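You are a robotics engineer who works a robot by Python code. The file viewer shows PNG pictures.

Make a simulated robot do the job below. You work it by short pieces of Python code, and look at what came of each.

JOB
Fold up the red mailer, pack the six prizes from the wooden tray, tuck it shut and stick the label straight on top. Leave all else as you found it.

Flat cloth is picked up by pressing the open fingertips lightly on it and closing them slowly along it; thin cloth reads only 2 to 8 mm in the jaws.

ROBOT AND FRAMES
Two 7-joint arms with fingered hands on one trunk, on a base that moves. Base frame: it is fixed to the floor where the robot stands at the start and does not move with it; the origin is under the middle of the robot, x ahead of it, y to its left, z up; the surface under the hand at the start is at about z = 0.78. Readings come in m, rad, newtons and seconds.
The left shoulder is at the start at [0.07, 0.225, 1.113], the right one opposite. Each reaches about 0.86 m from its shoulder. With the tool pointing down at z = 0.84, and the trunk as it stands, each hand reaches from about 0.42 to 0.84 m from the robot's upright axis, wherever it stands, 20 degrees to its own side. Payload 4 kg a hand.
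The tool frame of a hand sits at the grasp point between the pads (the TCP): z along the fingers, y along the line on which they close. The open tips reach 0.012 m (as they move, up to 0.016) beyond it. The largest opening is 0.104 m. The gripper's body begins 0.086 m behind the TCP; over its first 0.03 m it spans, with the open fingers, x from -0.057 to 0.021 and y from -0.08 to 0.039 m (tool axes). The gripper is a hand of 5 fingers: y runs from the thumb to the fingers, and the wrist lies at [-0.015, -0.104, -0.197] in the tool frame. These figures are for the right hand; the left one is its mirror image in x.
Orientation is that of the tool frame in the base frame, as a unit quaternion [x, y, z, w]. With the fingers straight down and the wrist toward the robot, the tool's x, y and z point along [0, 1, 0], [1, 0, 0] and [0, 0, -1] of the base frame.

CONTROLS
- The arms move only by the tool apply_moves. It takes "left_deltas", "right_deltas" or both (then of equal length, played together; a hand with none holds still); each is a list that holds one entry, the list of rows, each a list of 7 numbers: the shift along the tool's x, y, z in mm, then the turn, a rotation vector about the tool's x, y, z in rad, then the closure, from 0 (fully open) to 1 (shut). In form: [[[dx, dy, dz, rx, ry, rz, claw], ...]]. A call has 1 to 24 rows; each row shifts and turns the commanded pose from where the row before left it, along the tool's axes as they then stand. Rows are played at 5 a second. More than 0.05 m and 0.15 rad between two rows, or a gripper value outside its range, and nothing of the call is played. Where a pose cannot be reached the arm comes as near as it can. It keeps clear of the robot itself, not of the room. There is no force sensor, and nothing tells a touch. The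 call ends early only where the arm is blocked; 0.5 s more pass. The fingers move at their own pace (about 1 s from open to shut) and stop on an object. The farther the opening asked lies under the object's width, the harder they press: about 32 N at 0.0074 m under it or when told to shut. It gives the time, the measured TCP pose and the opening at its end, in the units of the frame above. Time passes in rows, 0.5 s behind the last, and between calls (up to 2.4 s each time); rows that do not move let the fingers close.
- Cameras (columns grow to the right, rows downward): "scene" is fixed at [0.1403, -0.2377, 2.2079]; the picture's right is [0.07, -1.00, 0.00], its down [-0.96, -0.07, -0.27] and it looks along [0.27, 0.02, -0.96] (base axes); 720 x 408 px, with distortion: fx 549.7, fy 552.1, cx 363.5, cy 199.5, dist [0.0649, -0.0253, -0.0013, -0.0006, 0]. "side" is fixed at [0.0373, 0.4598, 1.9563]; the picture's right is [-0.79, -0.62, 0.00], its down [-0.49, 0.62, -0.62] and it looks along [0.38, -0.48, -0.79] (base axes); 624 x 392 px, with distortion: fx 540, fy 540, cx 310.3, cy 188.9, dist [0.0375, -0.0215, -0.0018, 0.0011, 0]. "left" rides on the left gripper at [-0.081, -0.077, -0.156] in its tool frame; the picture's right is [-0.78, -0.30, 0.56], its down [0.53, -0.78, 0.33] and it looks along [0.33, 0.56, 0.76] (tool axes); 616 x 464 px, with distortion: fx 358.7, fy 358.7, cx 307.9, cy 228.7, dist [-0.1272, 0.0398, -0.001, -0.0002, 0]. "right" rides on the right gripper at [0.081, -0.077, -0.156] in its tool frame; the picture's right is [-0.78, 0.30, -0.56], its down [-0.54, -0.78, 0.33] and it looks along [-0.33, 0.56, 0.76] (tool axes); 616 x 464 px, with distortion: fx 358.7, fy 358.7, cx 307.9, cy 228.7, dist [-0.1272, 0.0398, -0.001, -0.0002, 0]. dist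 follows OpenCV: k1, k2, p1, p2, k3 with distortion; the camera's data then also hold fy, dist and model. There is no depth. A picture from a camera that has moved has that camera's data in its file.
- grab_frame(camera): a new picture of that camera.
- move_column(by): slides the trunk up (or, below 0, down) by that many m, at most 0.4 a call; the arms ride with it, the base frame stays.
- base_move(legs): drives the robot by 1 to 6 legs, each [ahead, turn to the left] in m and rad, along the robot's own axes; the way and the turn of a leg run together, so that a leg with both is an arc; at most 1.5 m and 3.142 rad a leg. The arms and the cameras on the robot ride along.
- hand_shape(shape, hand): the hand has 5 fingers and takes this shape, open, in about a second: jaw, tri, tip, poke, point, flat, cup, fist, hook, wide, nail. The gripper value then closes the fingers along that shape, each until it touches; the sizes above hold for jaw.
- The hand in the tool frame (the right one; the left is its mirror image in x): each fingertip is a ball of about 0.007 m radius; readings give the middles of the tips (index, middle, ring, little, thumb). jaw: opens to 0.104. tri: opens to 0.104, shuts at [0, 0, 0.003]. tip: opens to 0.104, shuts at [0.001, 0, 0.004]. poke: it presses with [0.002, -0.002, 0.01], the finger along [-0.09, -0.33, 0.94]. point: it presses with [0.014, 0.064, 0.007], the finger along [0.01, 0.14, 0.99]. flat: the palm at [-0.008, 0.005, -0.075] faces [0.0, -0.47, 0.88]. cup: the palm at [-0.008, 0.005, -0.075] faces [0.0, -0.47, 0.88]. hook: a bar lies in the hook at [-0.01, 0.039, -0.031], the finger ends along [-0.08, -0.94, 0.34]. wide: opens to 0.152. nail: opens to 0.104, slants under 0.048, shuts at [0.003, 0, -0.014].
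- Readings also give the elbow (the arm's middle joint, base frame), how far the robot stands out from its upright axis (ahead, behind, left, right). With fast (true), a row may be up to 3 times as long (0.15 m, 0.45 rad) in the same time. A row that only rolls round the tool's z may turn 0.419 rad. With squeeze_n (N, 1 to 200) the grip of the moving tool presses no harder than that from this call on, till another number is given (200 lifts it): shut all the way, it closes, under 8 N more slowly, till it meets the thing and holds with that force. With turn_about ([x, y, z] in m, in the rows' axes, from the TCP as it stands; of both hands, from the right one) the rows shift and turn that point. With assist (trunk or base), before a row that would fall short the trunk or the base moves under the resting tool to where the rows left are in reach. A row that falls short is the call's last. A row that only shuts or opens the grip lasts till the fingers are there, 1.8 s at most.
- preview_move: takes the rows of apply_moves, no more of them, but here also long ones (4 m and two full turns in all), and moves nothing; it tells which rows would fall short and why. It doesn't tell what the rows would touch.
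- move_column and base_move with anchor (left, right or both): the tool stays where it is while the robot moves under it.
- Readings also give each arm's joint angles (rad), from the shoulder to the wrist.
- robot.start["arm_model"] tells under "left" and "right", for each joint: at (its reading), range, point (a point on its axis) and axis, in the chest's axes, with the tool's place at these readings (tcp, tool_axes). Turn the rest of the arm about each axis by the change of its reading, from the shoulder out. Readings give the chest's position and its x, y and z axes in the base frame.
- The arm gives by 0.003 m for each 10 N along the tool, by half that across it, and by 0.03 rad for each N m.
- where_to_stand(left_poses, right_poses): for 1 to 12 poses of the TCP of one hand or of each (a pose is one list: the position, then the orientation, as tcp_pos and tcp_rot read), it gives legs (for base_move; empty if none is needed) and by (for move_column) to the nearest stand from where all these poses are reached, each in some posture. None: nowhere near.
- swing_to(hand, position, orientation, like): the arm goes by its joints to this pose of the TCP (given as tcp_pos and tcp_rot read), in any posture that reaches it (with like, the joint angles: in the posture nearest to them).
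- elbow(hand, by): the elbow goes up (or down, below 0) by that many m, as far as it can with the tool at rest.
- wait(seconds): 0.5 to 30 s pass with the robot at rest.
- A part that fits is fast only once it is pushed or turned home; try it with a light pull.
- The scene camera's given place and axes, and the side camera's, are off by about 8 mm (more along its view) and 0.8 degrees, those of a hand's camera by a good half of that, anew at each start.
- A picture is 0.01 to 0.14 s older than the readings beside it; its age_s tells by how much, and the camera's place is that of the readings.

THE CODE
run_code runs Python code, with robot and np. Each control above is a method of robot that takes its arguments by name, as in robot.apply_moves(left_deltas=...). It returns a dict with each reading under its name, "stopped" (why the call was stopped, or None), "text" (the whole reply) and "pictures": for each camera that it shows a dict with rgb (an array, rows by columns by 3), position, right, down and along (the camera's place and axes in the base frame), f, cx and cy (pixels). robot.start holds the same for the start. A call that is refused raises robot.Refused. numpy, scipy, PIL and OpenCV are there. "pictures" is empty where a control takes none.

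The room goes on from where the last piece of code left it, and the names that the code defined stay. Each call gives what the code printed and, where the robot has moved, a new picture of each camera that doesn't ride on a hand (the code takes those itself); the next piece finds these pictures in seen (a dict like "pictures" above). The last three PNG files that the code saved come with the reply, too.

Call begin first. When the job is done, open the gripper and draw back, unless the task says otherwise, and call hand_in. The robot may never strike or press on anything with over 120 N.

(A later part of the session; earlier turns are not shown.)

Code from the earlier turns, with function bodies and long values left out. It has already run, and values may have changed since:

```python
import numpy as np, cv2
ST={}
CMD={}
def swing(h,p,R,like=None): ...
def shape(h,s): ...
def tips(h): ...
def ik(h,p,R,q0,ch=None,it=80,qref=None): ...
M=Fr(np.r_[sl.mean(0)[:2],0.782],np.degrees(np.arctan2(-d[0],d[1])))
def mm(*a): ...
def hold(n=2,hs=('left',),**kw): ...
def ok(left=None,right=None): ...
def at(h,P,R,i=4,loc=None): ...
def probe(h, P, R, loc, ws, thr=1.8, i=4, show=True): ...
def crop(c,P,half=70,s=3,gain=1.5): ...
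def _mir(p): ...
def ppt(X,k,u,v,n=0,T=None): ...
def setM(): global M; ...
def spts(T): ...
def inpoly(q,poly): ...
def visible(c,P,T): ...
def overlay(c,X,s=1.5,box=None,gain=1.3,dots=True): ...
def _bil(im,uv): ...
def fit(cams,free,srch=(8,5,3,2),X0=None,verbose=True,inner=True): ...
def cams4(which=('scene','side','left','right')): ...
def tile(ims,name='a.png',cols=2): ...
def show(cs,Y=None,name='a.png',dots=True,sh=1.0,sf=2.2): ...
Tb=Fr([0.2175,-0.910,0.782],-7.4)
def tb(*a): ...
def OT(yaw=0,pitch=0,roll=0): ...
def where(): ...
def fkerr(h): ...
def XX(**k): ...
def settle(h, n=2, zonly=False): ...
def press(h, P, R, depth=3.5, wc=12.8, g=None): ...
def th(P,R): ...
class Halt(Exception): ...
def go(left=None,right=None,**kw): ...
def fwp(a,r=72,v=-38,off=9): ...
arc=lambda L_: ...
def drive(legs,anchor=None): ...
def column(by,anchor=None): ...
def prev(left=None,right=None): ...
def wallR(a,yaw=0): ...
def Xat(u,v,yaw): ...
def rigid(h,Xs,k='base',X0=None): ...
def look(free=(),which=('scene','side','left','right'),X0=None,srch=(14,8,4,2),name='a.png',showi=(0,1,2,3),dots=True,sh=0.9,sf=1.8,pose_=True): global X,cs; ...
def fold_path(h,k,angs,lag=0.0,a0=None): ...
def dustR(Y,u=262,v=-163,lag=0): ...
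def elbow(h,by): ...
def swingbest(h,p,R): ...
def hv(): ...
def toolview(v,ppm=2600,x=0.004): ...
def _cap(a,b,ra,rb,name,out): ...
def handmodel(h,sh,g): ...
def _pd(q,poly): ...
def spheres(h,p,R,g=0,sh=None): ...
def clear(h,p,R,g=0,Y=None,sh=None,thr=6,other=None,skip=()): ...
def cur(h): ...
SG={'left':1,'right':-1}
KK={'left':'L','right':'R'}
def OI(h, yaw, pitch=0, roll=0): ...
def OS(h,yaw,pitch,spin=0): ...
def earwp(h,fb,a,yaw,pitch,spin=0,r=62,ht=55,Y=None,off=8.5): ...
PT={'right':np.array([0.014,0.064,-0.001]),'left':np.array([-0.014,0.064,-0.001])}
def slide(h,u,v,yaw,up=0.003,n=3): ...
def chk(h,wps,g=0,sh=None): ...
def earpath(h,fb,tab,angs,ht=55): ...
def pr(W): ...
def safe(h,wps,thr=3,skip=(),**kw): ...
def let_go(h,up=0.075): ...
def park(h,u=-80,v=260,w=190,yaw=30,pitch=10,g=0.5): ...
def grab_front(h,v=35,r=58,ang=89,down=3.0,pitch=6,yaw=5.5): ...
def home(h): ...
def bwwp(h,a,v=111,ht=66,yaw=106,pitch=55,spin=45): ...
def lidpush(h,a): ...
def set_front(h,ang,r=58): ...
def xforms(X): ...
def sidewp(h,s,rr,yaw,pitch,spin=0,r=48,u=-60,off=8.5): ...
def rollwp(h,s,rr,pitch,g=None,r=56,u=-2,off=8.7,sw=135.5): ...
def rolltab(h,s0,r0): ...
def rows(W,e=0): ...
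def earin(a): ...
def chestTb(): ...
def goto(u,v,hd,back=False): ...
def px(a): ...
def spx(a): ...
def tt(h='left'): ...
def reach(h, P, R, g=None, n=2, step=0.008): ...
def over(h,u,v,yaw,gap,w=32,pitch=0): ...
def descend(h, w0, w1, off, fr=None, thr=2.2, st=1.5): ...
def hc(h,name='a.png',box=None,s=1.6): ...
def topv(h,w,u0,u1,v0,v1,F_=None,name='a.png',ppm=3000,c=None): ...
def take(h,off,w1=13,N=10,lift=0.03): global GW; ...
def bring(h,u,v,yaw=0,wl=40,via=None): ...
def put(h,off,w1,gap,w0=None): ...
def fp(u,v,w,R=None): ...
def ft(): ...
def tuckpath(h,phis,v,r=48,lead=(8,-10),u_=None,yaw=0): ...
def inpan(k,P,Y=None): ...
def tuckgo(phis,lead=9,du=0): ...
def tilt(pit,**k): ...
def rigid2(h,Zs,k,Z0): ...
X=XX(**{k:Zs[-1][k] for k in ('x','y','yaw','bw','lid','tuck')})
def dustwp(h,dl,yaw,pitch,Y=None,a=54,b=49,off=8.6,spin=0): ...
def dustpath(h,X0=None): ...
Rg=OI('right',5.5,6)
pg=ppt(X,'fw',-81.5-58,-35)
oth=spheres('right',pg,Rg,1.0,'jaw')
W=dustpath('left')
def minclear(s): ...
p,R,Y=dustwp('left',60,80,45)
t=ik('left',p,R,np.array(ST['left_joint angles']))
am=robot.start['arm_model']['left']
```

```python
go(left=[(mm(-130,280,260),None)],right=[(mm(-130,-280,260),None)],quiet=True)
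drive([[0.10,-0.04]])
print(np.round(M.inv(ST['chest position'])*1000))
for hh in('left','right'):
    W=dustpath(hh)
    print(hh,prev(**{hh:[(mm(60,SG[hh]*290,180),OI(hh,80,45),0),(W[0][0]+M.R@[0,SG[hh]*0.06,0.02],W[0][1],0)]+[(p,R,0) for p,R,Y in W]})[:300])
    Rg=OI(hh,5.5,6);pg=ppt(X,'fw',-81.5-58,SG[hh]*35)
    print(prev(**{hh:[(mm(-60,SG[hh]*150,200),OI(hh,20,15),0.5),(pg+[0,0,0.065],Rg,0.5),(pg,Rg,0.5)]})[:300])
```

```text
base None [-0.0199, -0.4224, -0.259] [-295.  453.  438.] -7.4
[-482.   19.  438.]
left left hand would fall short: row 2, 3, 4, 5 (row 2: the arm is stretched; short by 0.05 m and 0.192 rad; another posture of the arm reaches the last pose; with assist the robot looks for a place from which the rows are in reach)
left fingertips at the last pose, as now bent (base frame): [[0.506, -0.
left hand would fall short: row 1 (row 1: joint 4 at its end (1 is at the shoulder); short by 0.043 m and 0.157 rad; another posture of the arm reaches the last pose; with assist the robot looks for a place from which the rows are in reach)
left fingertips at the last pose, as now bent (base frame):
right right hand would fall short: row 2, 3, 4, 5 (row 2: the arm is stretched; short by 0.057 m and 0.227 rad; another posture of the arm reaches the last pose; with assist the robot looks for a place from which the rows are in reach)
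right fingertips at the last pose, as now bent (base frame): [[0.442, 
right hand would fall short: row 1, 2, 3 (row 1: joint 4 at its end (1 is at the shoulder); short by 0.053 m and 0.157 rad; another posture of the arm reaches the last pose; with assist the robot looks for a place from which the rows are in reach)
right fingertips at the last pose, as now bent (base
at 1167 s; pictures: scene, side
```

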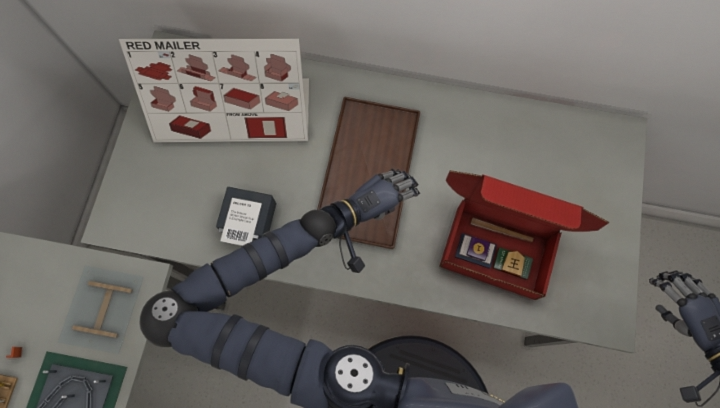

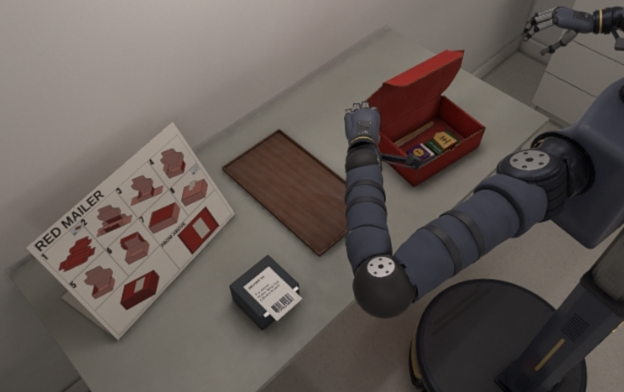

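```python
qL=np.array(ST['left_joint angles']);qR=np.array(ST['right_joint angles'])
def rk(h,p,R,back=0,q0=None):
    q,e,m,_=ik(h,p+M.R@[back/1000,0,0],R,q0 if q0 is not None else (qL if h=='left' else qR));return q,e,m
Rg=OI('right',5.5,6)
for back in (0,30,60,90):
    s=''
    for v in (-35,-70,-95):
        pg=ppt(X,'fw',-81.5-58,v)
        for dz in (0,0.06):
            q,e,m=rk('right',pg+[0,0,dz],Rg,back);s+=' [%d %.2f e%.3f m%.2f q4 %.2f]'%(v,dz,e,m,q[3])
    print(back,s)
res=[]
for yaw in (50,65,80,95,110):
  for pitch in (30,45,60,75,90):
    for spin in (-90,-60,-30,0,30,60,90):
        p,R,Y=dustwp('left',-4,yaw,pitch,spin=spin)
        c=minclear(clear('left',p,R,0,Y,'point',thr=10,skip=(('idxT','dL'),)))
        if c<0: continue
        q,e,m=rk('left',p,R,60)
        res.append((round(e,3),-round(m,2),yaw,pitch,spin,c,np.round(q,1)))
for r in sorted(res,key=lambda r:(r[0]>0.003,r[1] if r[0]<=0.003 else r[0]))[:20]: print(r)
```

```text
0  [-35 0.00 e0.000 m0.27 q4 2.24] [-35 0.06 e0.000 m0.15 q4 2.36] [-70 0.00 e0.000 m0.22 q4 2.29] [-70 0.06 e0.000 m0.10 q4 2.42] [-95 0.00 e0.000 m0.19 q4 2.32] [-95 0.06 e0.000 m0.07 q4 2.45]
30  [-35 0.00 e0.000 m0.34 q4 2.17] [-35 0.06 e0.000 m0.23 q4 2.28] [-70 0.00 e0.000 m0.29 q4 2.22] [-70 0.06 e0.000 m0.18 q4 2.33] [-95 0.00 e0.000 m0.27 q4 2.25] [-95 0.06 e0.000 m0.15 q4 2.36]
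60  [-35 0.00 e0.000 m0.42 q4 2.09] [-35 0.06 e0.000 m0.32 q4 2.20] [-70 0.00 e0.000 m0.38 q4 2.14] [-70 0.06 e0.000 m0.27 q4 2.25] [-95 0.00 e0.000 m0.35 q4 2.16] [-95 0.06 e0.000 m0.24 q4 2.27]
90  [-35 0.00 e0.000 m0.51 q4 2.00] [-35 0.06 e0.000 m0.41 q4 2.11] [-70 0.00 e0.000 m0.46 q4 2.05] [-70 0.06 e0.000 m0.36 q4 2.15] [-95 0.00 e0.000 m0.44 q4 2.07] [-95 0.06 e0.000 m0.33 q4 2.18]
(np.float64(0.0), np.float64(-0.94), 110, 45, 90, 1, array([ 0.7,  0.6, -0.6,  1.3,  1.6, -1.1,  0. ]))
(np.float64(0.0), np.float64(-0.78), 110, 60, 90, 3, array([ 0.6,  0.5, -0.3,  1.1,  1.7, -1.2, -0.1]))
(np.float64(0.0), np.float64(-0.74), 110, 30, 60, 2, array([ 0.8,  0.5, -0.5,  1. ,  1.7, -1.3, -0.8]))
(np.float64(0.0), np.float64(-0.64), 110, 75, 90, 4, array([ 0.6,  0.4, -0.2,  0.9,  1.8, -1.4, -0.2]))
(np.float64(0.0), np.float64(-0.61), 95, 90, 90, 0, array([ 0.4,  0.2,  0.1,  1.1,  1.8, -1.2, -0.1]))
(np.float64(0.0), np.float64(-0.59), 95, 75, 60, 0, array([ 0.6,  0.2,  0.1,  0.7,  1.8, -1.4, -0.8]))
(np.float64(0.0), np.float64(-0.59), 110, 45, 60, 3, array([ 0.8,  0.4, -0.3,  0.7,  1.7, -1.4, -0.9]))
(np.float64(0.0), np.float64(-0.51), 110, 90, 90, 4, array([ 0.7,  0.3, -0. ,  0.7,  1.8, -1.5, -0.2]))
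(np.float64(0.0), np.float64(-0.18), 95, 45, 30, 0, array([ 1. ,  0.3, -0.1,  0.2,  1.6, -1.6, -1.5]))
(np.float64(0.001), np.float64(-0.09), 110, 60, 60, 4, array([ 1. ,  0.3, -0. ,  0.1,  1.6, -1.6, -1.1]))
(np.float64(0.028), np.float64(-0.03), 110, 75, 60, 4, array([ 1. ,  0.2, -0.1,  0.1,  1.8, -1.7, -1.1]))
(np.float64(0.035), np.float64(-0.31), 95, 60, 30, 0, array([ 0.8,  0.3, -0.1,  0.3,  1.9, -1.6, -1.5]))
(np.float64(0.037), np.float64(-0.37), 110, 30, 30, 3, array([ 1.1,  0.3, -0.5,  0.4,  1.7, -1.6, -1.5]))
(np.float64(0.053), np.float64(-0.01), 95, 30, 0, 1, array([ 1.2,  0.2, -0.7,  0. ,  1.9, -1.7, -2. ]))
(np.float64(0.061), np.float64(-0.01), 110, 45, 30, 3, array([ 1.1,  0.3, -0.6,  0. ,  2. , -1.8, -1.6]))
(np.float64(0.086), np.float64(-0.28), 95, 45, 0, 1, array([ 1. ,  0.3, -0.6,  0.3,  2.1, -1.7, -1.9]))
(np.float64(0.095), np.float64(-0.25), 110, 60, 30, 4, array([ 0.9,  0.3, -0.5,  0.3,  2.2, -1.8, -1.5]))
(np.float64(0.11), np.float64(-0.01), 110, 30, 0, 2, array([ 1.3,  0.2, -1. ,  0. ,  2. , -1.9, -2. ]))
(np.float64(0.117), np.float64(-0.2), 95, 60, 0, 1, array([ 0.9,  0.3, -0.5,  0.3,  2.2, -1.8, -1.9]))
(np.float64(0.123), np.float64(-0.17), 95, 30, -30, 0, array([ 1.2,  0.3, -1. ,  0.3,  2. , -1.8, -2.2]))
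at 1167 s; pictures: none, as the robot has not moved
```

```python
def dustpath(h,X0=None,sp=(55,20),pt=50):
    X0=X0 or X;out=[]
    for dl,yaw,bw,lid in((-8,110,None,None),(4,108,None,None),(15,102,82,14),(30,94,86,16),(45,86,88,16),(60,78,89,13),(75,70,89,10),(90,64,89,8),(105,58,89,6),(120,54,88,4)):
        Y=dict(X0)
        if bw: Y['bw']=max(bw,X0['bw']);Y['lid']=lid
        out.append(dustwp(h,dl,yaw,pt,Y,spin=np.interp(dl,[0,90],sp)))
    return out
Rg=OI('right',5.5,6);pg=ppt(X,'fw',-81.5-58,-35)
oth=spheres('right',pg,Rg,1.0,'jaw')
W=dustpath('left');q=qL
for p,R,Y in W:
    q,e,m=rk('left',p,R,0,q);print(Y['dL'],np.round(M.inv(p)*1000),clear('left',p,R,0,Y,'point',thr=10,other=oth,skip=(('idxT','dL'),)),round(e,3),round(m,2))
for hh in('left','right'):
    W=dustpath(hh)
    print(hh,prev(**{hh:[(mm(60,SG[hh]*290,180),OS(hh,85,45,30),0),(W[0][0]+M.R@[0,SG[hh]*0.06,0.02],W[0][1],0)]+[(p,R,0) for p,R,Y in W]})[:300])
    Rg=OI(hh,5.5,6);pg=ppt(X,'fw',-81.5-58,SG[hh]*35)
    print(prev(**{hh:[(mm(-20,SG[hh]*160,160),OI(hh,25,10),0.5),(pg+[0,0,0.065],Rg,0.5),(pg,Rg,0.5)]})[:300])
```

```text
-8 [ 83. 205.  98.] idx2/dL:3 idx1/dL:6 thbT/dL:9 0.0 0.56
4 [ 73. 207.  97.] idx2/dL:5 thbT/dL:8 0.0 0.58
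15 [ 52. 204.  95.] idx2/dL:6 thbT/dL:8 0.0 0.65
30 [ 29. 199.  89.] idx2/dL:8 thbT/dL:10 0.0 0.73
45 [ 14. 191.  83.] idx2/dL:9 0.0 0.79
60 [  6. 180.  80.] idx2/dL:9 0.0 0.74
75 [  2. 168.  80.] idx2/dL:9 0.0 0.7
90 [  2. 156.  81.] idx2/dL:9 0.0 0.68
105 [  0. 140.  83.] idx2/dL:9 0.0 0.69
120 [  5. 125.  85.] idx2/dL:9 0.0 0.65
left every row is in reach
left fingertips at the last pose, as now bent (base frame): [[0.495, -0.474, 0.889], [0.509, -0.465, 0.885], [0.522, -0.453, 0.883], [0.531, -0.438, 0.889], [0.464, -0.44, 0.84]]
every row is in reach
left fingertips at the last pose, as now bent (base frame): [[0.4, -0.533, 0.84], [0.406, -0.518, 0.84], [0.413, -0.502, 0.844], [0.419, -0.489, 0.856], [0.34, -0.504, 0.834]]
right every row is in reach
right fingertips at the last pose, as now bent (base frame): [[0.435, -0.685, 0.889], [0.443, -0.699, 0.885], [0.447, -0.715, 0.883], [0.448, -0.735, 0.889], [0.391, -0.697, 0.84]]
every row is in reach
right fingertips at the last pose, as now bent (base frame): [[0.385, -0.584, 0.84], [0.383, -0.601, 0.84], [0.38, -0.616, 0.844], [0.379, -0.632, 0.856], [0.32, -0.578, 0.834]]
at 1167 s; pictures: scene, side
```

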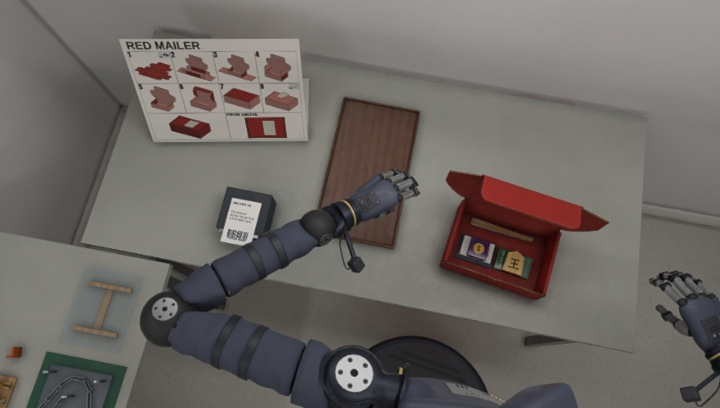

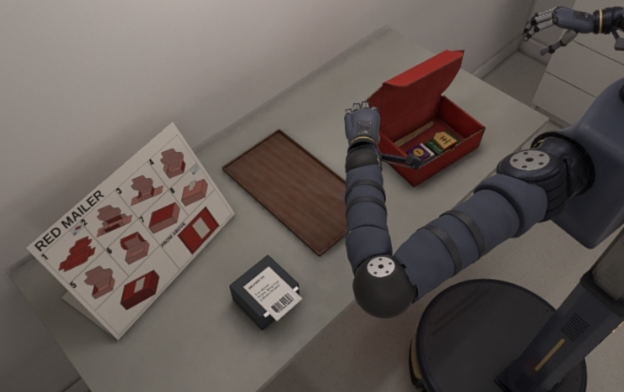

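```python
look(['fw','bw','lid','tuck','dL','dR'],showi=None)
safe('right',[(mm(-20,-175,165),OI('right',25,10),0.5)])
grab_front('right',ang=89.5)
go(left=[(mm(30,300,200),OS('left',80,45,30),0)],quiet=True)
shape('left','point')
look(['fw','bw','lid','tuck','dL','dR'],showi=None,which=('scene','side','left'))
W=dustpath('left')
safe('left',[(W[0][0]+M.R@[0.01,0.06,0.015],W[0][1],0),(W[0][0]+M.R@[0.005,0,0],W[0][1],0)],thr=1)
offD=reach('left',W[0][0]+M.R@[0.003,0,0],W[0][1],0);print(offD*1000,inpan('dL',tips('left')[0]))
look(['fw','bw','lid','tuck','dL','dR'],which=('scene','side','left','right'))
```

```text
fit n [497, 369, 323, 323] med 0.48 x=439.5(0.4) y=-571.9(0.2) yaw=-16.0(0.1) fw=90.5(0.6) bw=75.9(0.4) lid=14.0(0.5) tuck=66.2(0.3) dL=4.7(0.7) dR=3.4(0.5)
mailer in table frame [176.6 363.9] -8.6 {'fw': 90, 'eFL': 90, 'eFR': 90, 'bw': 76, 'lid': 14, 'dR': 3, 'tuck': 66, 'dL': 5, 'eBR': 90, 'eBL': 90, 'sL': 90, 'rL': 180, 'rR': 180, 'sR': 90}
left point [[-0.014, 0.0622, 0.0009], [0.0091, -0.0079, -0.0526], [0.0259, -0.0106, -0.0582], [0.038, -0.0096, -0.0619], [-0.0169, 0.0328, -0.0262]] 0.0
fit n [484, 365, 366] med 0.45 x=438.1(0.4) y=-573.1(0.2) yaw=-18.1(0.1) fw=89.0(0.5) bw=73.8(0.4) lid=16.7(0.5) tuck=64.7(0.4) dL=6.1(0.7) dR=4.0(0.7)
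mailer in table frame [175.4 362.5] -10.7 {'fw': 89, 'eFL': 90, 'eFR': 90, 'bw': 74, 'lid': 17, 'dR': 4, 'tuck': 65, 'dL': 6, 'eBR': 90, 'eBL': 90, 'sL': 90, 'rL': 180, 'rR': 180, 'sR': 90}
[-1.6156 -0.1429  1.5352] [216.4135 158.7507 -22.0703]
fit n [473, 387, 334, 207] med 0.39 x=440.5(0.2) y=-574.2(0.1) yaw=-17.9(0.1) fw=87.5(0.3) bw=85.5(0.3) lid=0.5(0.4) tuck=69.0(0.4) dL=1.1(0.5) dR=-1.3(0.5)
mailer in table frame [177.9 361.8] -10.5 {'fw': 88, 'eFL': 90, 'eFR': 90, 'bw': 86, 'lid': 1, 'dR': -1, 'tuck': 69, 'dL': 1, 'eBR': 90, 'eBL': 90, 'sL': 90, 'rL': 180, 'rR': 180, 'sR': 90}
at 1189 s; pictures: scene, side, a.png
```

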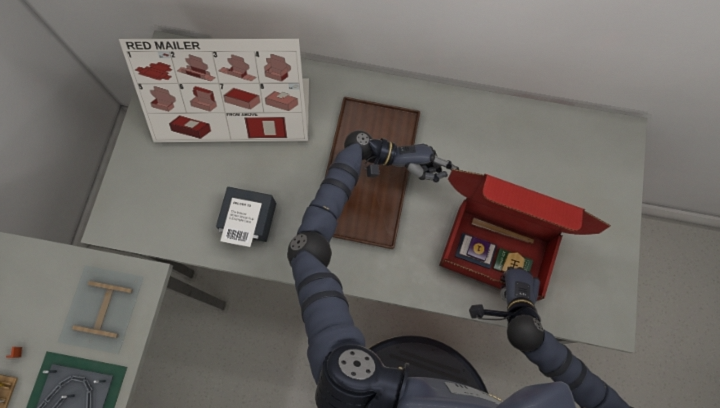

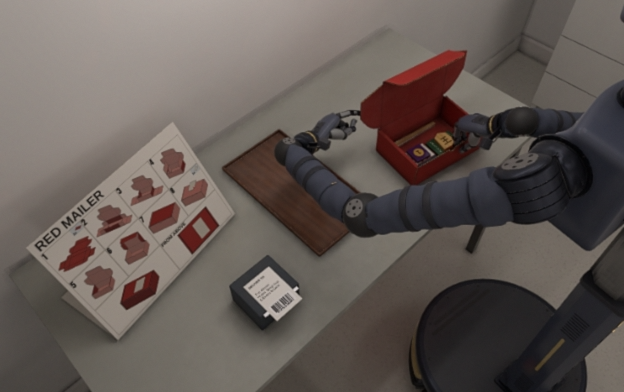

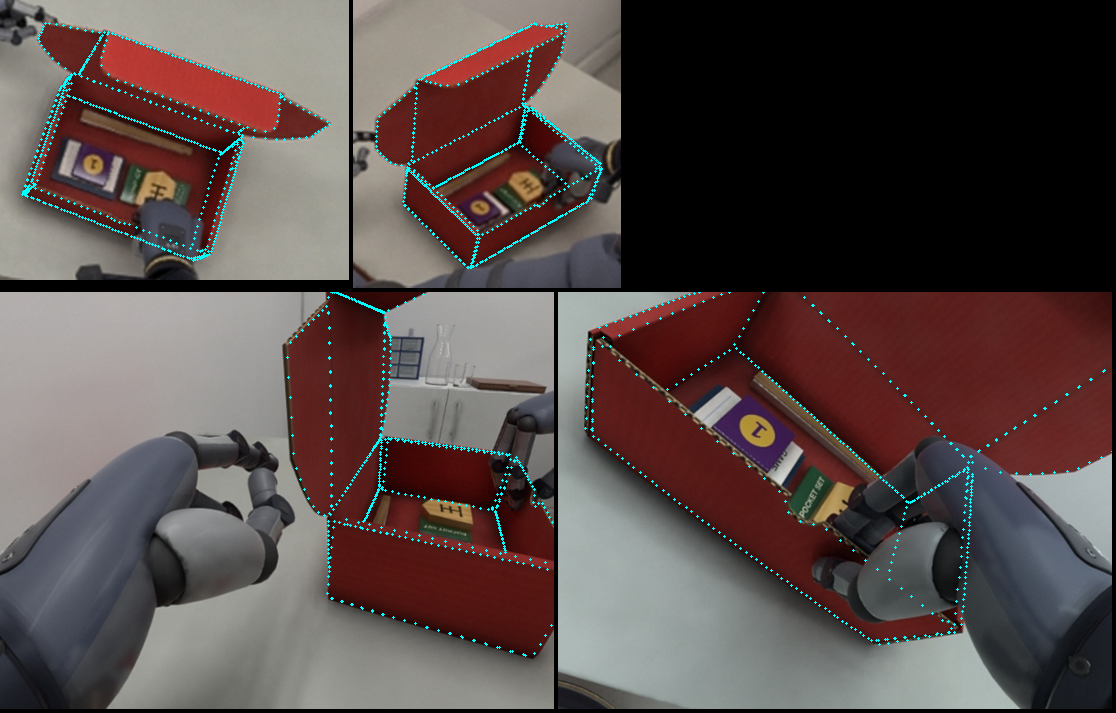

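```python
def dustpath(h,X0=None,sp=(55,20),pt=50):
    X0=X0 or X;out=[]
    for dl,yaw,bw,lid in((-8,110,None,None),(2,108,None,None),(15,102,86,4),(30,94,87,9),(45,86,88,11),(60,78,88,9),(75,70,88,6),(90,64,88,4),(105,58,87,2),(120,54,87,0)):
        Y=dict(X0)
        if bw: Y['bw']=max(bw,X0['bw']);Y['lid']=lid
        out.append(dustwp(h,dl,yaw,pt,Y,spin=np.interp(dl,[0,90],sp)))
    return out
W=dustpath('left')
go(left=[(p+offD,R,0) for p,R,Y in W[1:6]],step=0.006,astep=0.06,quiet=True);hold(2,('left',))
look(['fw','bw','lid','tuck','dL','dR'],X0=W[5][2]);print(inpan('dL',tips('left')[0]))
```

```text
fit n [366, 365, 361, 213] med 0.51 x=441.0(0.3) y=-574.2(0.2) yaw=-17.7(0.1) fw=86.9(0.3) bw=90.0(0.5) lid=10.8(0.7) tuck=68.4(0.5) dL=49.9(0.4) dR=1.2(0.6)
mailer in table frame [178.3 361.8] -10.3 {'fw': 87, 'eFL': 90, 'eFR': 90, 'bw': 90, 'lid': 11, 'dR': 1, 'tuck': 68, 'dL': 50, 'eBR': 90, 'eBL': 90, 'sL': 90, 'rL': 180, 'rR': 180, 'sR': 90}
[219.5002 162.9696  -4.0433]
at 1194 s; pictures: scene, side, a.png
```

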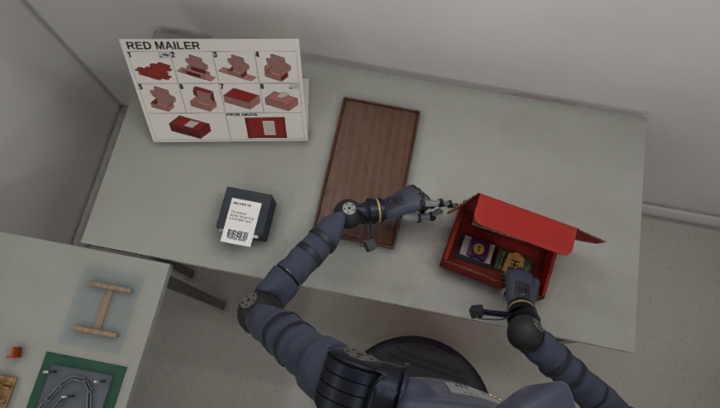

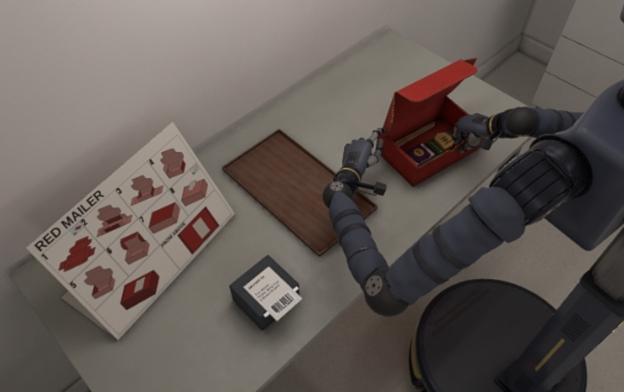

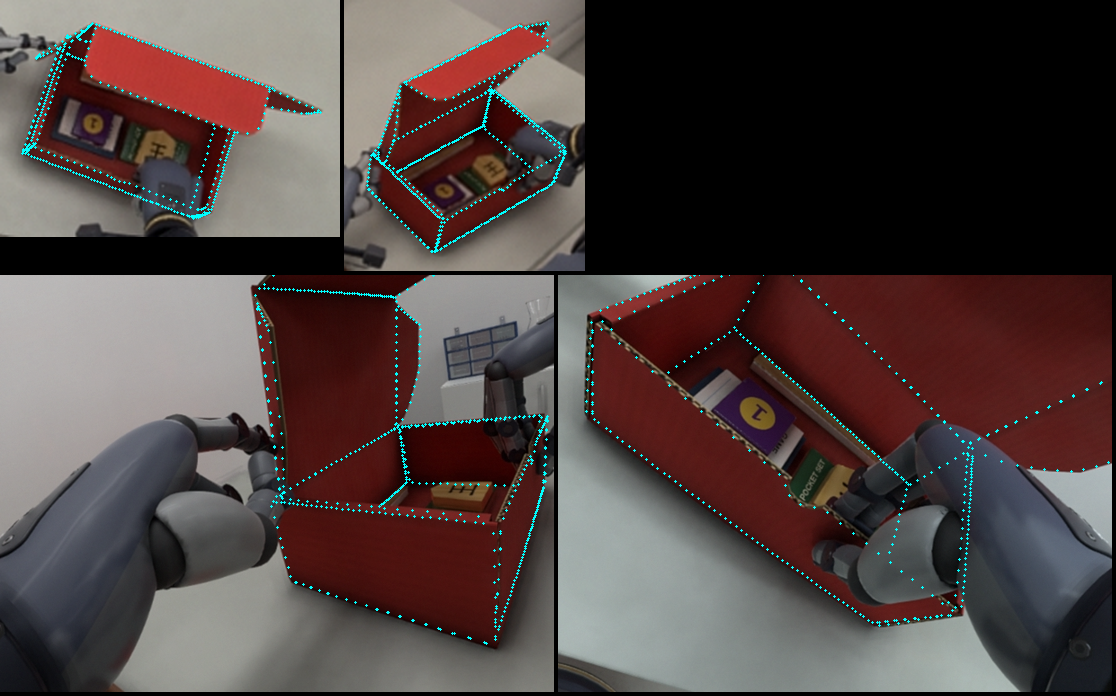

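```python
W=dustpath('left',XX(bw=86))
go(left=[(p+offD,R,0) for p,R,Y in W[6:]],step=0.006,astep=0.06,quiet=True);hold(2,('left',))
look(['fw','bw','lid','tuck','dL','dR'],X0=XX(dL=113,lid=1,bw=87));print(inpan('dL',tips('left')[0]))
```

```text
fit n [397, 315, 289, 198] med 0.46 x=440.4(0.2) y=-579.1(0.2) yaw=-20.1(0.1) fw=87.6(0.3) bw=91.7(0.5) lid=-0.8(0.7) tuck=69.5(0.4) dL=117.3(0.7) dR=0.3(0.5)
mailer in table frame [178.4 356.8] -12.7 {'fw': 88, 'eFL': 90, 'eFR': 90, 'bw': 92, 'lid': -1, 'dR': 0, 'tuck': 69, 'dL': 117, 'eBR': 90, 'eBL': 90, 'sL': 90, 'rL': 180, 'rR': 180, 'sR': 90}
[220.2639 160.1184  -9.8384]
at 1197 s; pictures: scene, side, a.png
```

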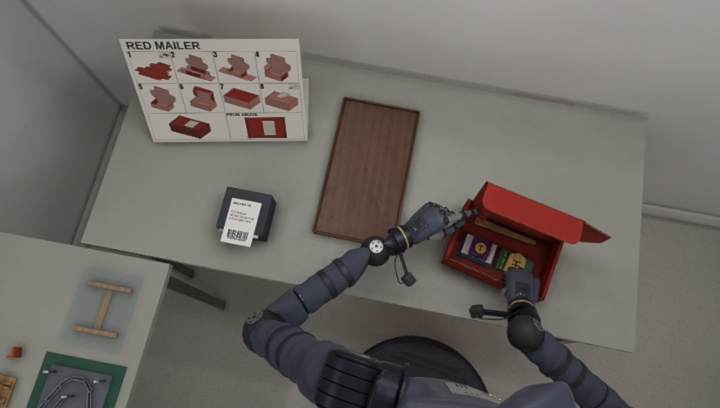

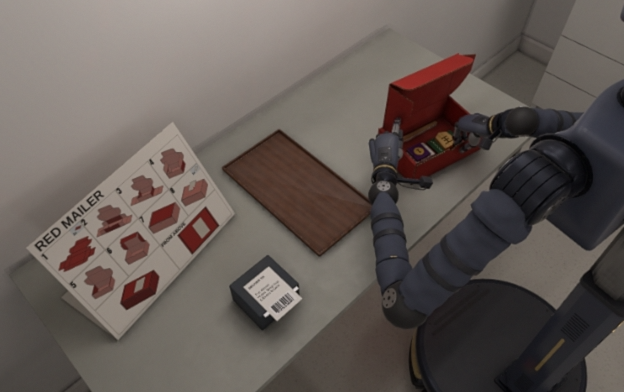

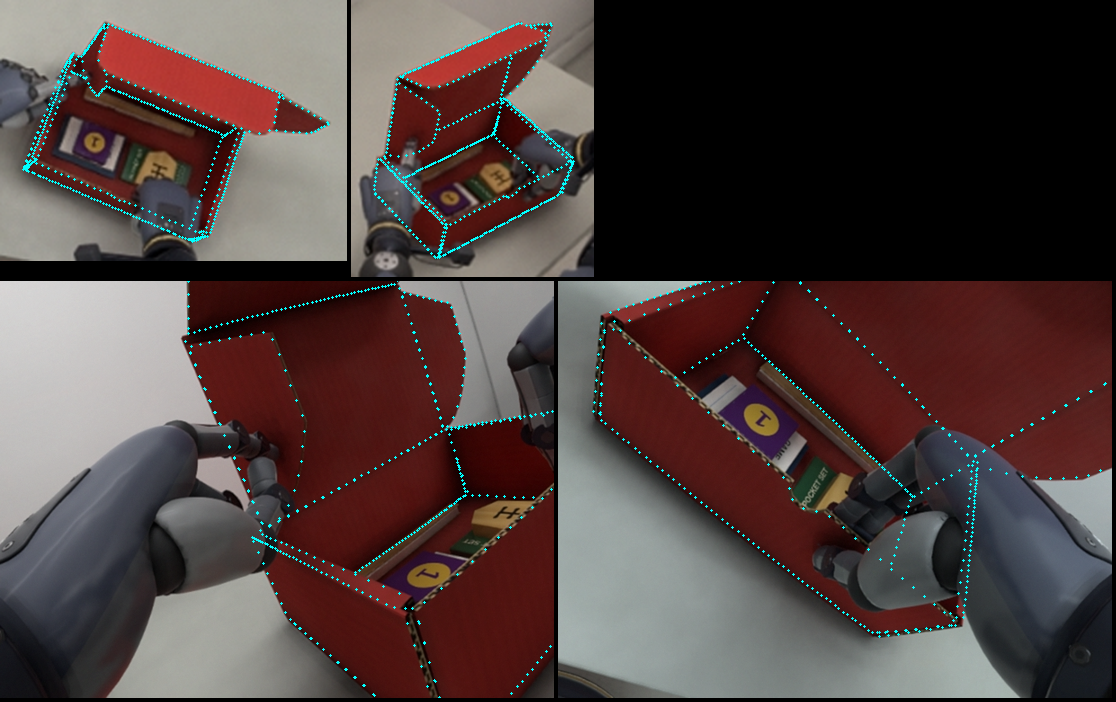

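```python
p,R,Y=dustwp('left',125,54,50,X,spin=20)
print(clear('left',p,R,0,Y,thr=8,other=cur('right')))
go(left=[(p+offD,R,0)]*2,step=0.004,quiet=True)
cs=cams4();Y=fit(cs,['x','y','yaw','bw','lid','dL'],srch=(8,4,2),X0=XX(dL=121))
W=[dustwp('left',a,56,50,X,spin=20) for a in(110,95,80,70)]
go(left=[(p+offD,R,0) for p,R,Y in W],step=0.008,quiet=True)
X['dL']=88
safe('left',[(mm(-30,250,150),OS('left',55,45,10),0)])
look(['fw','bw','lid','tuck','dL','dR'])
```

```text
idxT/dL:0
fit n [397, 311, 270, 190] med 0.47 x=440.4(0.2) y=-579.0(0.1) yaw=-20.2(0.1) bw=91.4(0.4) lid=-0.4(0.6) dL=126.6(1.0)
fit n [453, 404, 420, 207] med 0.42 x=439.8(0.2) y=-579.2(0.1) yaw=-20.2(0.1) fw=88.1(0.3) bw=89.5(0.4) lid=1.3(0.6) tuck=68.4(0.4) dL=88.2(0.6) dR=0.5(0.6)
mailer in table frame [177.9 356.7] -12.8 {'fw': 88, 'eFL': 90, 'eFR': 90, 'bw': 89, 'lid': 1, 'dR': 1, 'tuck': 68, 'dL': 88, 'eBR': 90, 'eBL': 90, 'sL': 90, 'rL': 180, 'rR': 180, 'sR': 90}
at 1202 s; pictures: scene, side, a.png
```

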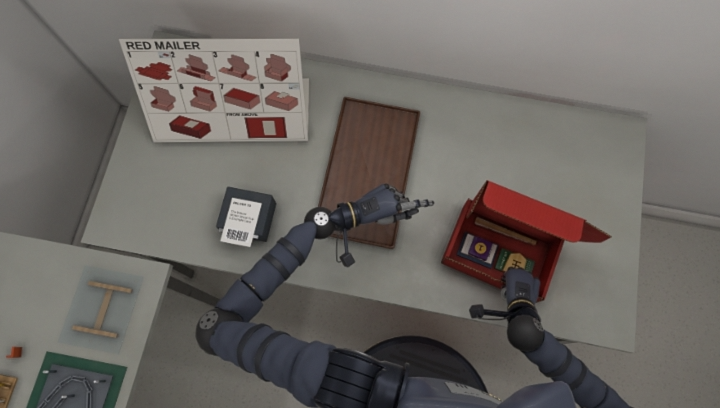

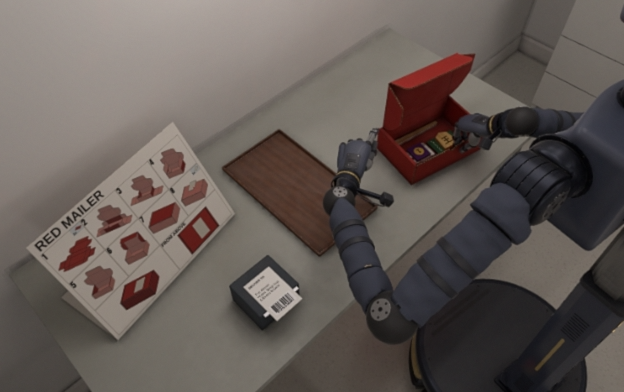

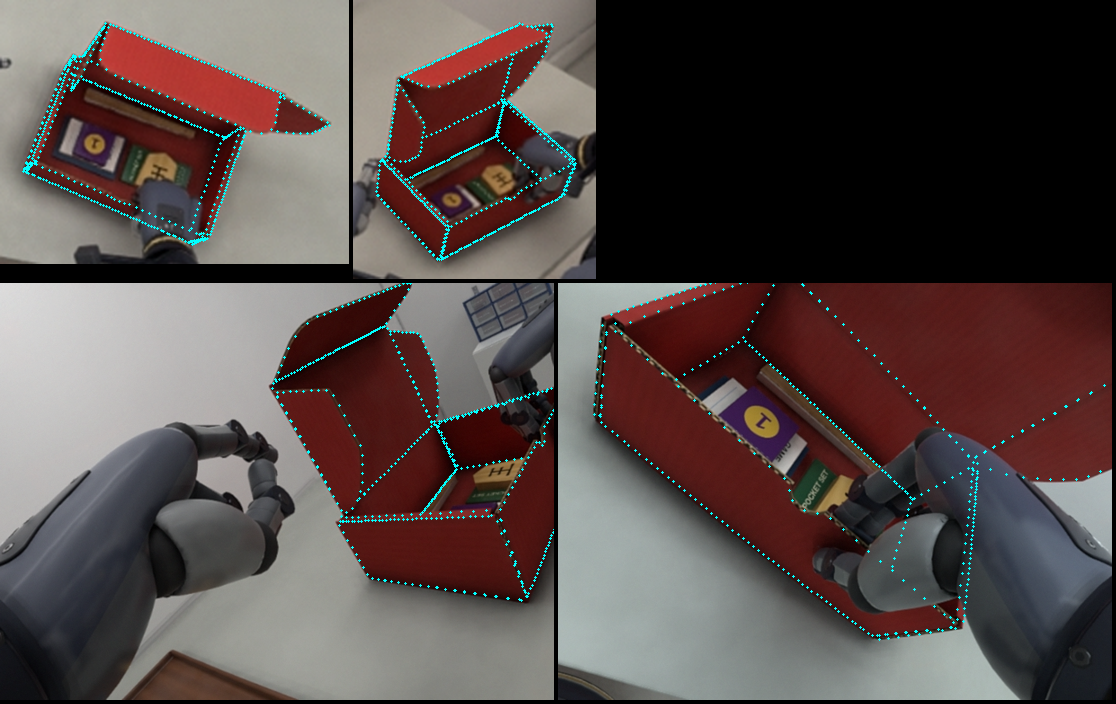

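```python
let_go('right',up=0.07)
safe('right',[(mm(-20,-175,165),OI('right',25,10),0.5),(mm(-30,-260,190),OS('right',55,45,10),0.5)])
shape('left','jaw')
safe('left',[(mm(-40,200,170),OI('left',25,10),0.5)])
look(['fw','bw','lid','tuck','dL','dR'],showi=None)
safe('left',[(mm(-70,110,150),OI('left',12,8),0.5)])
grab_front('left',ang=89.5)
go(right=[(mm(30,-300,200),OS('right',80,45,30),0)],quiet=True)
shape('right','point')
look(['fw','bw','lid','tuck','dL','dR'],showi=None)
W=dustpath('right')
safe('right',[(W[0][0]+M.R@[0.01,-0.06,0.015],W[0][1],0),(W[0][0]+M.R@[0.005,0,0],W[0][1],0)],thr=1)
offD=reach('right',W[0][0]+M.R@[0.003,0,0],W[0][1],0);print(offD*1000,inpan('dR',tips('right')[0]))
look(['fw','bw','lid','tuck','dL','dR'])
```

```text
left jaw [[-0.0056, 0.058, 0.0031], [0.0111, 0.0547, 0.0047], [0.0271, 0.0519, 0.0017], [0.0439, 0.0436, -0.013], [-0.0012, -0.0562, 0.0011]] 0.0919
fit n [491, 343, 290, 384] med 0.42 x=439.5(0.2) y=-577.8(0.1) yaw=-20.2(0.1) fw=89.4(0.3) bw=89.2(0.5) lid=1.6(0.7) tuck=68.8(0.4) dL=85.7(0.3) dR=2.0(0.6)
mailer in table frame [177.4 358. ] -12.8 {'fw': 89, 'eFL': 90, 'eFR': 90, 'bw': 89, 'lid': 2, 'dR': 2, 'tuck': 69, 'dL': 86, 'eBR': 90, 'eBL': 90, 'sL': 90, 'rL': 180, 'rR': 180, 'sR': 90}
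right point [[0.0132, 0.0631, 0.0019], [-0.0091, -0.0076, -0.0536], [-0.0249, -0.0099, -0.0568], [-0.0376, -0.0114, -0.0609], [0.0189, 0.0328, -0.0262]] 0.0002
fit n [462, 419, 212, 412] med 0.43 x=445.6(0.2) y=-577.1(0.1) yaw=-17.6(0.1) fw=88.5(0.2) bw=90.8(0.4) lid=-0.4(0.6) tuck=69.3(0.4) dL=88.5(0.6) dR=0.3(0.6)
mailer in table frame [183.3 359.5] -10.2 {'fw': 89, 'eFL': 90, 'eFR': 90, 'bw': 91, 'lid': 0, 'dR': 0, 'tuck': 69, 'dL': 88, 'eBR': 90, 'eBL': 90, 'sL': 90, 'rL': 180, 'rR': 180, 'sR': 90}
right hand would fall short: row 1, 2 (row 1: joint 1 at its end (1 is at the shoulder); short by 0.07 m and 0.262 rad; another posture of the arm reaches the last pose; with assist the robot looks for a place from which the rows are in reach)
right fingertips at the last pose, as now bent (base frame): [[0.493, -0.761, 0.916], [0.451, -0.843, 0.905], [0.459, -0.854, 0.898], [0.466, -0.865, 0.892], [0.466, -0.791, 0.924]]
Traceback (most recent call last):
  File "code158", line 13, in <module>
    safe('right',[(W[0][0]+M.R@[0.01,-0.06,0.015],W[0][1],0),(W[0][0]+M.R@[0.005,0,0],W[0][1],0)],thr=1)
    ~~~~^^^^^^^^^^^^^^^^^^^^^^^^^^^^^^^^^^^^^^^^^^^^^^^^^^^^^^^^^^^^^^^^^^^^^^^^^^^^^^^^^^^^^^^^^^^^^^^^
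Halt: preview
at 1225 s; pictures: scene, side
```

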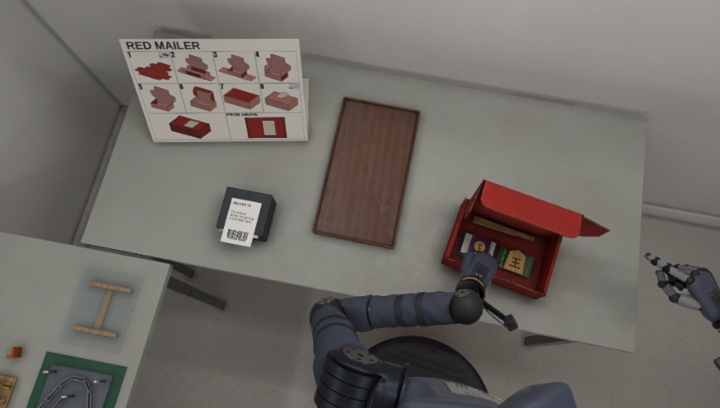

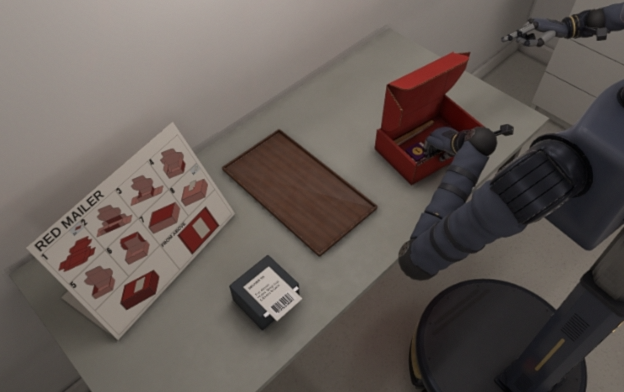

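```python
for hh in('left','right'): print(hh,np.round(ST[hh+'_joint angles'],2),np.round(Tb.inv(ST[hh+'_elbow'])*1000))
print(robot.start['arm_model']['right']['range'])
q=np.array([0.7,0.6,-0.6,1.3,1.6,-1.1,-0.6])
for p,R,Y in W:
    q,e,m=rk('right',p,R,0,q);print(np.round(q,2),round(e,3),round(m,2))
print(ik('right',CMD['right'][0],CMD['right'][1],np.array([0.7,0.6,-0.6,1.6,1.2,-0.8,-0.6]))[:3])
```

```text
left [ 0.32  0.34 -1.04  2.17 -0.13 -1.56  0.9 ] [-76. 744. 136.]
right [-0.98  1.8   0.31  1.64  0.47  0.87  1.21] [-219. -106.  461.]
[[-1.15192, 2.96706], [-0.40143, 2.56563], [-2.56563, 2.56563], [0.03491, 2.51327], [-2.86234, 2.86234], [-2.00713, 2.00713], [-3.00197, 3.00197]]
[ 0.49  0.56 -0.16  1.08  1.89 -1.47 -0.85] 0.0 0.54
[ 0.42  0.57 -0.12  1.15  1.89 -1.44 -0.83] 0.0 0.56
[ 0.3   0.55 -0.02  1.27  1.87 -1.39 -0.86] 0.0 0.61
[ 0.17  0.5   0.08  1.41  1.84 -1.32 -0.89] 0.0 0.68
[ 0.06  0.43  0.16  1.53  1.8  -1.25 -0.94] 0.0 0.75
[-0.03  0.37  0.2   1.62  1.77 -1.17 -1.  ] 0.0 0.77
[-0.09  0.31  0.21  1.71  1.73 -1.08 -1.05] 0.0 0.72
[-0.13  0.29  0.19  1.76  1.71 -1.   -1.12] 0.0 0.69
[-0.2   0.28  0.13  1.86  1.65 -0.82 -1.07] 0.0 0.65
[-0.23  0.3   0.04  1.91  1.6  -0.65 -1.02] 0.0 0.6
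(array([ 0.0629,  0.6774,  0.3748,  1.64  ,  1.9054, -1.3453, -0.7874]), np.float64(4.546878761128689e-05), np.float64(0.6618742350417972))
at 1225 s; pictures: none, as the robot has not moved
```

```python
Rr=OS('right',70,45,30)
go(right=[(mm(-20,-460,300),Rr,0)],quiet=True)
q,e,m=rk('right',CMD['right'][0],Rr,0,np.array([0.5,0.8,-0.3,1.6,1.6,-1.0,-0.7]));print(q,e,m)
swing('right',CMD['right'][0],Rr,[float(a) for a in q]);print(np.round(ST['right_joint angles'],2),ST['left_finger_gap'])
go(right=[(mm(30,-300,200),OS('right',80,45,30),0)],quiet=True)
W=dustpath('right')
safe('right',[(W[0][0]+M.R@[0.01,-0.06,0.015],W[0][1],0),(W[0][0]+M.R@[0.005,0,0],W[0][1],0)],thr=1)
offD=reach('right',W[0][0]+M.R@[0.003,0,0],W[0][1],0);print(offD*1000,inpan('dR',tips('right')[0]))
look(['fw','bw','lid','tuck','dL','dR'])
```

```text
[ 0.0503  0.9419  0.6704  1.4081  2.0693 -1.5422 -0.7309] 7.559131380565614e-05 0.4649254285708957
right p [ 0.2872 -1.0097  1.0796] err mm [-0.5 -0.  -2.4] rot err [-0.3  0.2 -0. ] gap 0.0002 q [-0.239, 1.136, 0.616, 1.41, 2.377, -1.335, -0.888] t 1231.2
[-0.24  1.14  0.62  1.41  2.38 -1.34 -0.89] 0.0
[-1.567  -0.0018 -0.898 ] [ 213.2446 -161.9806  -15.5043]
fit n [453, 428, 222, 345] med 0.50 x=445.8(0.2) y=-576.1(0.2) yaw=-16.9(0.1) fw=87.9(0.2) bw=90.1(0.4) lid=0.7(0.6) tuck=68.8(0.4) dL=88.0(0.6) dR=1.1(0.7)
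mailer in table frame [183.4 360.5] -9.5 {'fw': 88, 'eFL': 90, 'eFR': 90, 'bw': 90, 'lid': 1, 'dR': 1, 'tuck': 69, 'dL': 88, 'eBR': 90, 'eBL': 90, 'sL': 90, 'rL': 180, 'rR': 180, 'sR': 90}
at 1238 s; pictures: scene, side, a.png
```

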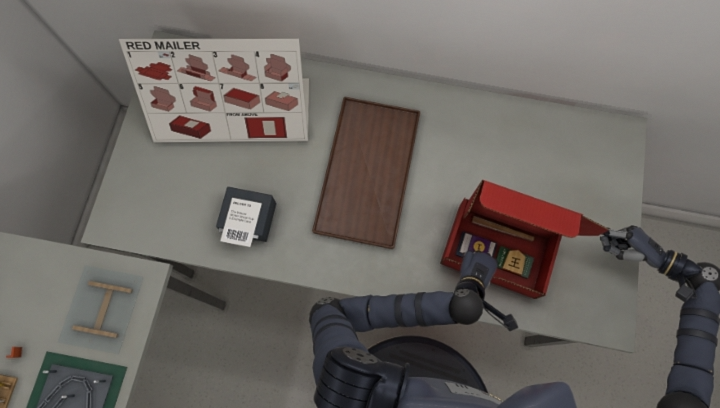

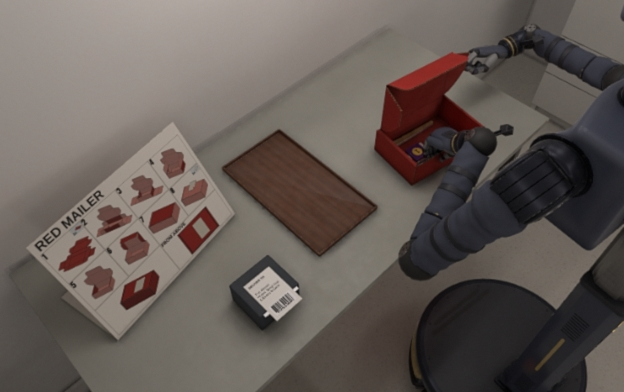

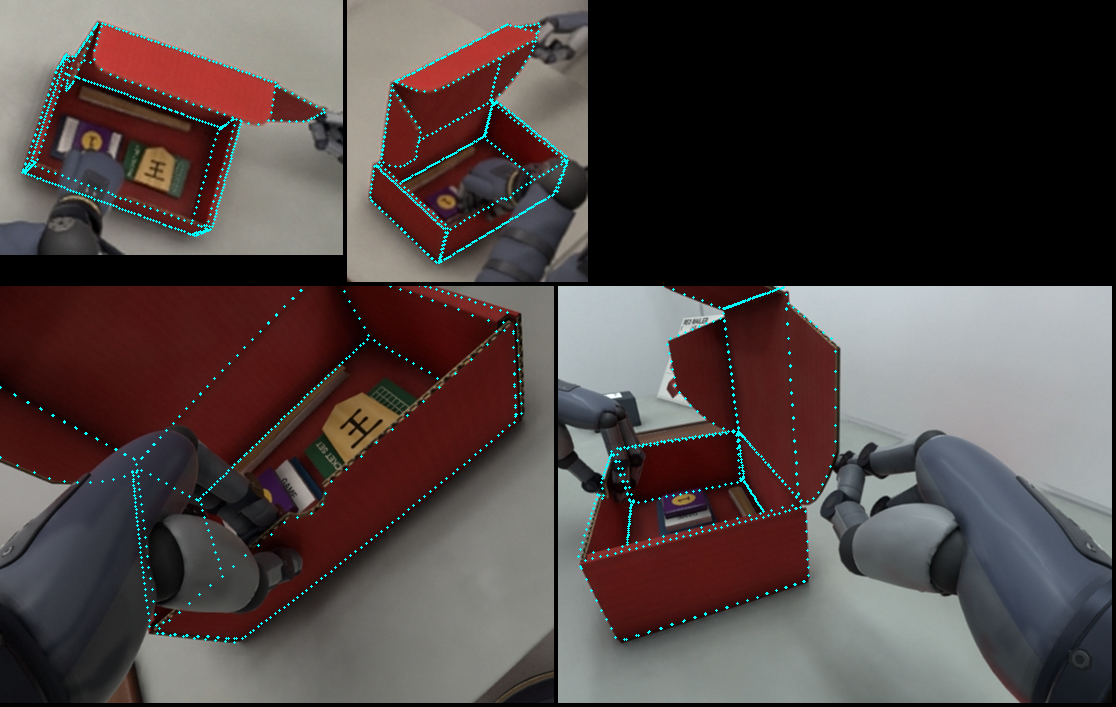

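```python
W=dustpath('right')
for p,R,Y in W[1:]: 
    s=clear('right',p,R,0,Y,thr=3,other=cur('left'),skip=(('idxT','dR'),))
    if s: print(Y['dR'],s)
go(right=[(p+offD,R,0) for p,R,Y in W[1:]],step=0.006,astep=0.06,quiet=True);hold(2,('right',))
look(['fw','bw','lid','tuck','dL','dR'],X0=XX(dR=115,lid=1));print(inpan('dR',tips('right')[0]))
```

```text
fit n [407, 426, 204, 256] med 0.52 x=449.2(0.2) y=-573.1(0.1) yaw=-14.1(0.1) fw=88.3(0.3) bw=87.9(0.5) lid=4.5(0.8) tuck=68.2(0.5) dL=86.8(0.6) dR=111.3(0.6)
mailer in table frame [186.4 363.9] -6.7 {'fw': 88, 'eFL': 90, 'eFR': 90, 'bw': 88, 'lid': 5, 'dR': 111, 'tuck': 68, 'dL': 87, 'eBR': 90, 'eBL': 90, 'sL': 90, 'rL': 180, 'rR': 180, 'sR': 90}
[ 218.0653 -171.7246   -9.5924]
at 1245 s; pictures: scene, side, a.png
```

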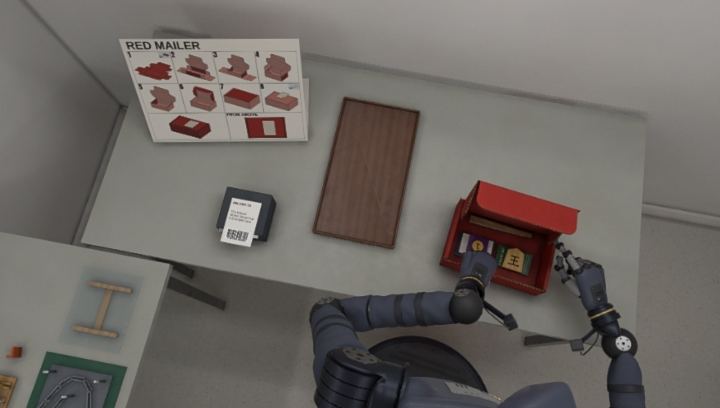

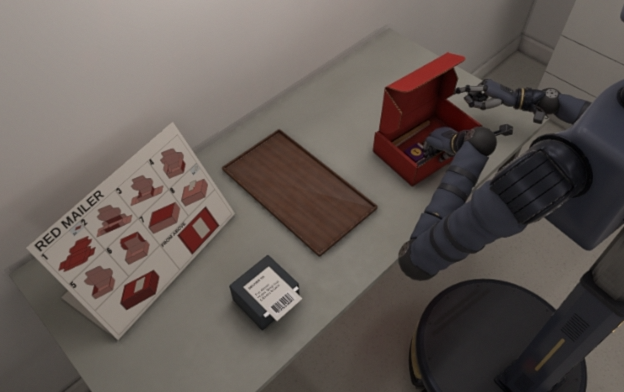

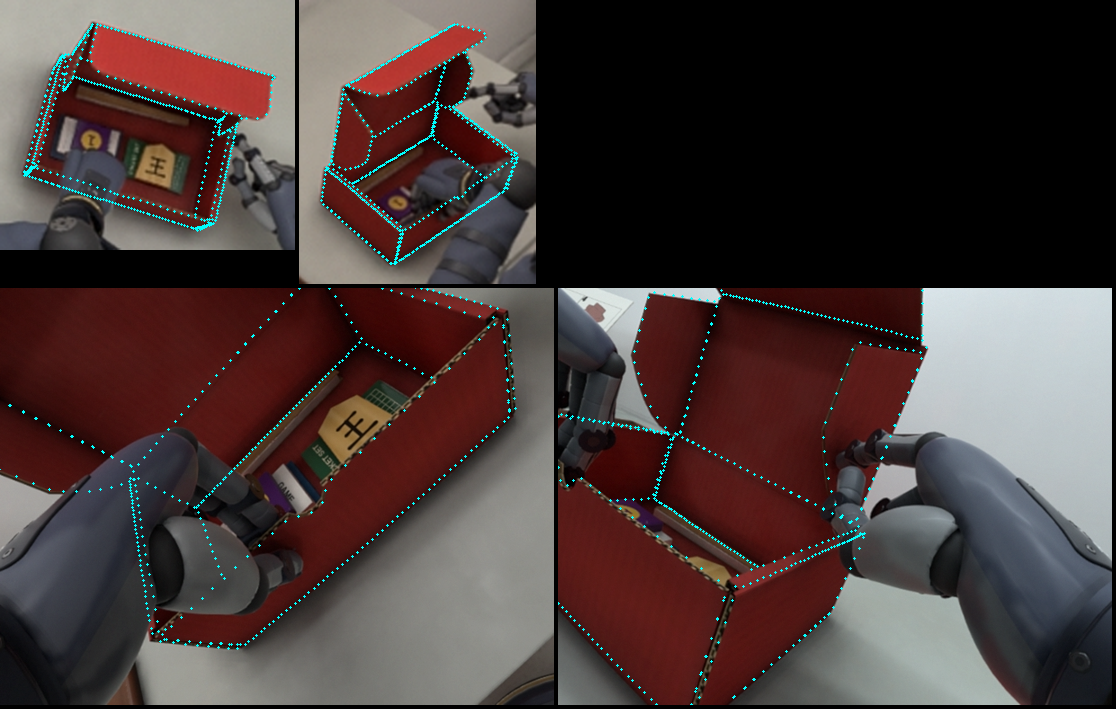

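```python
Wx=[dustwp('right',a,54,50,XX(lid=2),spin=20,b=51) for a in(118,127)]
print(clear('right',Wx[-1][0],Wx[-1][1],0,Wx[-1][2],thr=8,other=cur('left')))
go(right=[(p+offD,R,0) for p,R,Y in Wx+Wx[-1:]],step=0.004,quiet=True)
cs=cams4();Y=fit(cs,['x','y','yaw','bw','lid','dR'],srch=(8,4,2),X0=XX(dR=124))
W=[dustwp('right',a,56,50,X,spin=20) for a in(110,95,80,70)]
go(right=[(p+offD,R,0) for p,R,Y in W],step=0.008,quiet=True)
X['dR']=88
safe('right',[(mm(-30,-250,150),OS('right',55,45,10),0)])
look(['fw','bw','lid','tuck','dL','dR'])
```

```text
idxT/dR:0
fit n [410, 421, 197, 304] med 0.52 x=450.7(0.1) y=-571.3(0.1) yaw=-12.7(0.1) bw=88.4(0.3) lid=2.1(0.5) dR=123.2(0.6)
fit n [450, 438, 219, 444] med 0.49 x=451.0(0.2) y=-571.3(0.1) yaw=-13.0(0.1) fw=88.4(0.3) bw=90.4(0.4) lid=0.4(0.5) tuck=69.1(0.3) dL=88.5(0.6) dR=84.2(0.6)
mailer in table frame [187.9 366. ] -5.6 {'fw': 88, 'eFL': 90, 'eFR': 90, 'bw': 90, 'lid': 0, 'dR': 84, 'tuck': 69, 'dL': 88, 'eBR': 90, 'eBL': 90, 'sL': 90, 'rL': 180, 'rR': 180, 'sR': 90}
at 1249 s; pictures: scene, side, a.png
```

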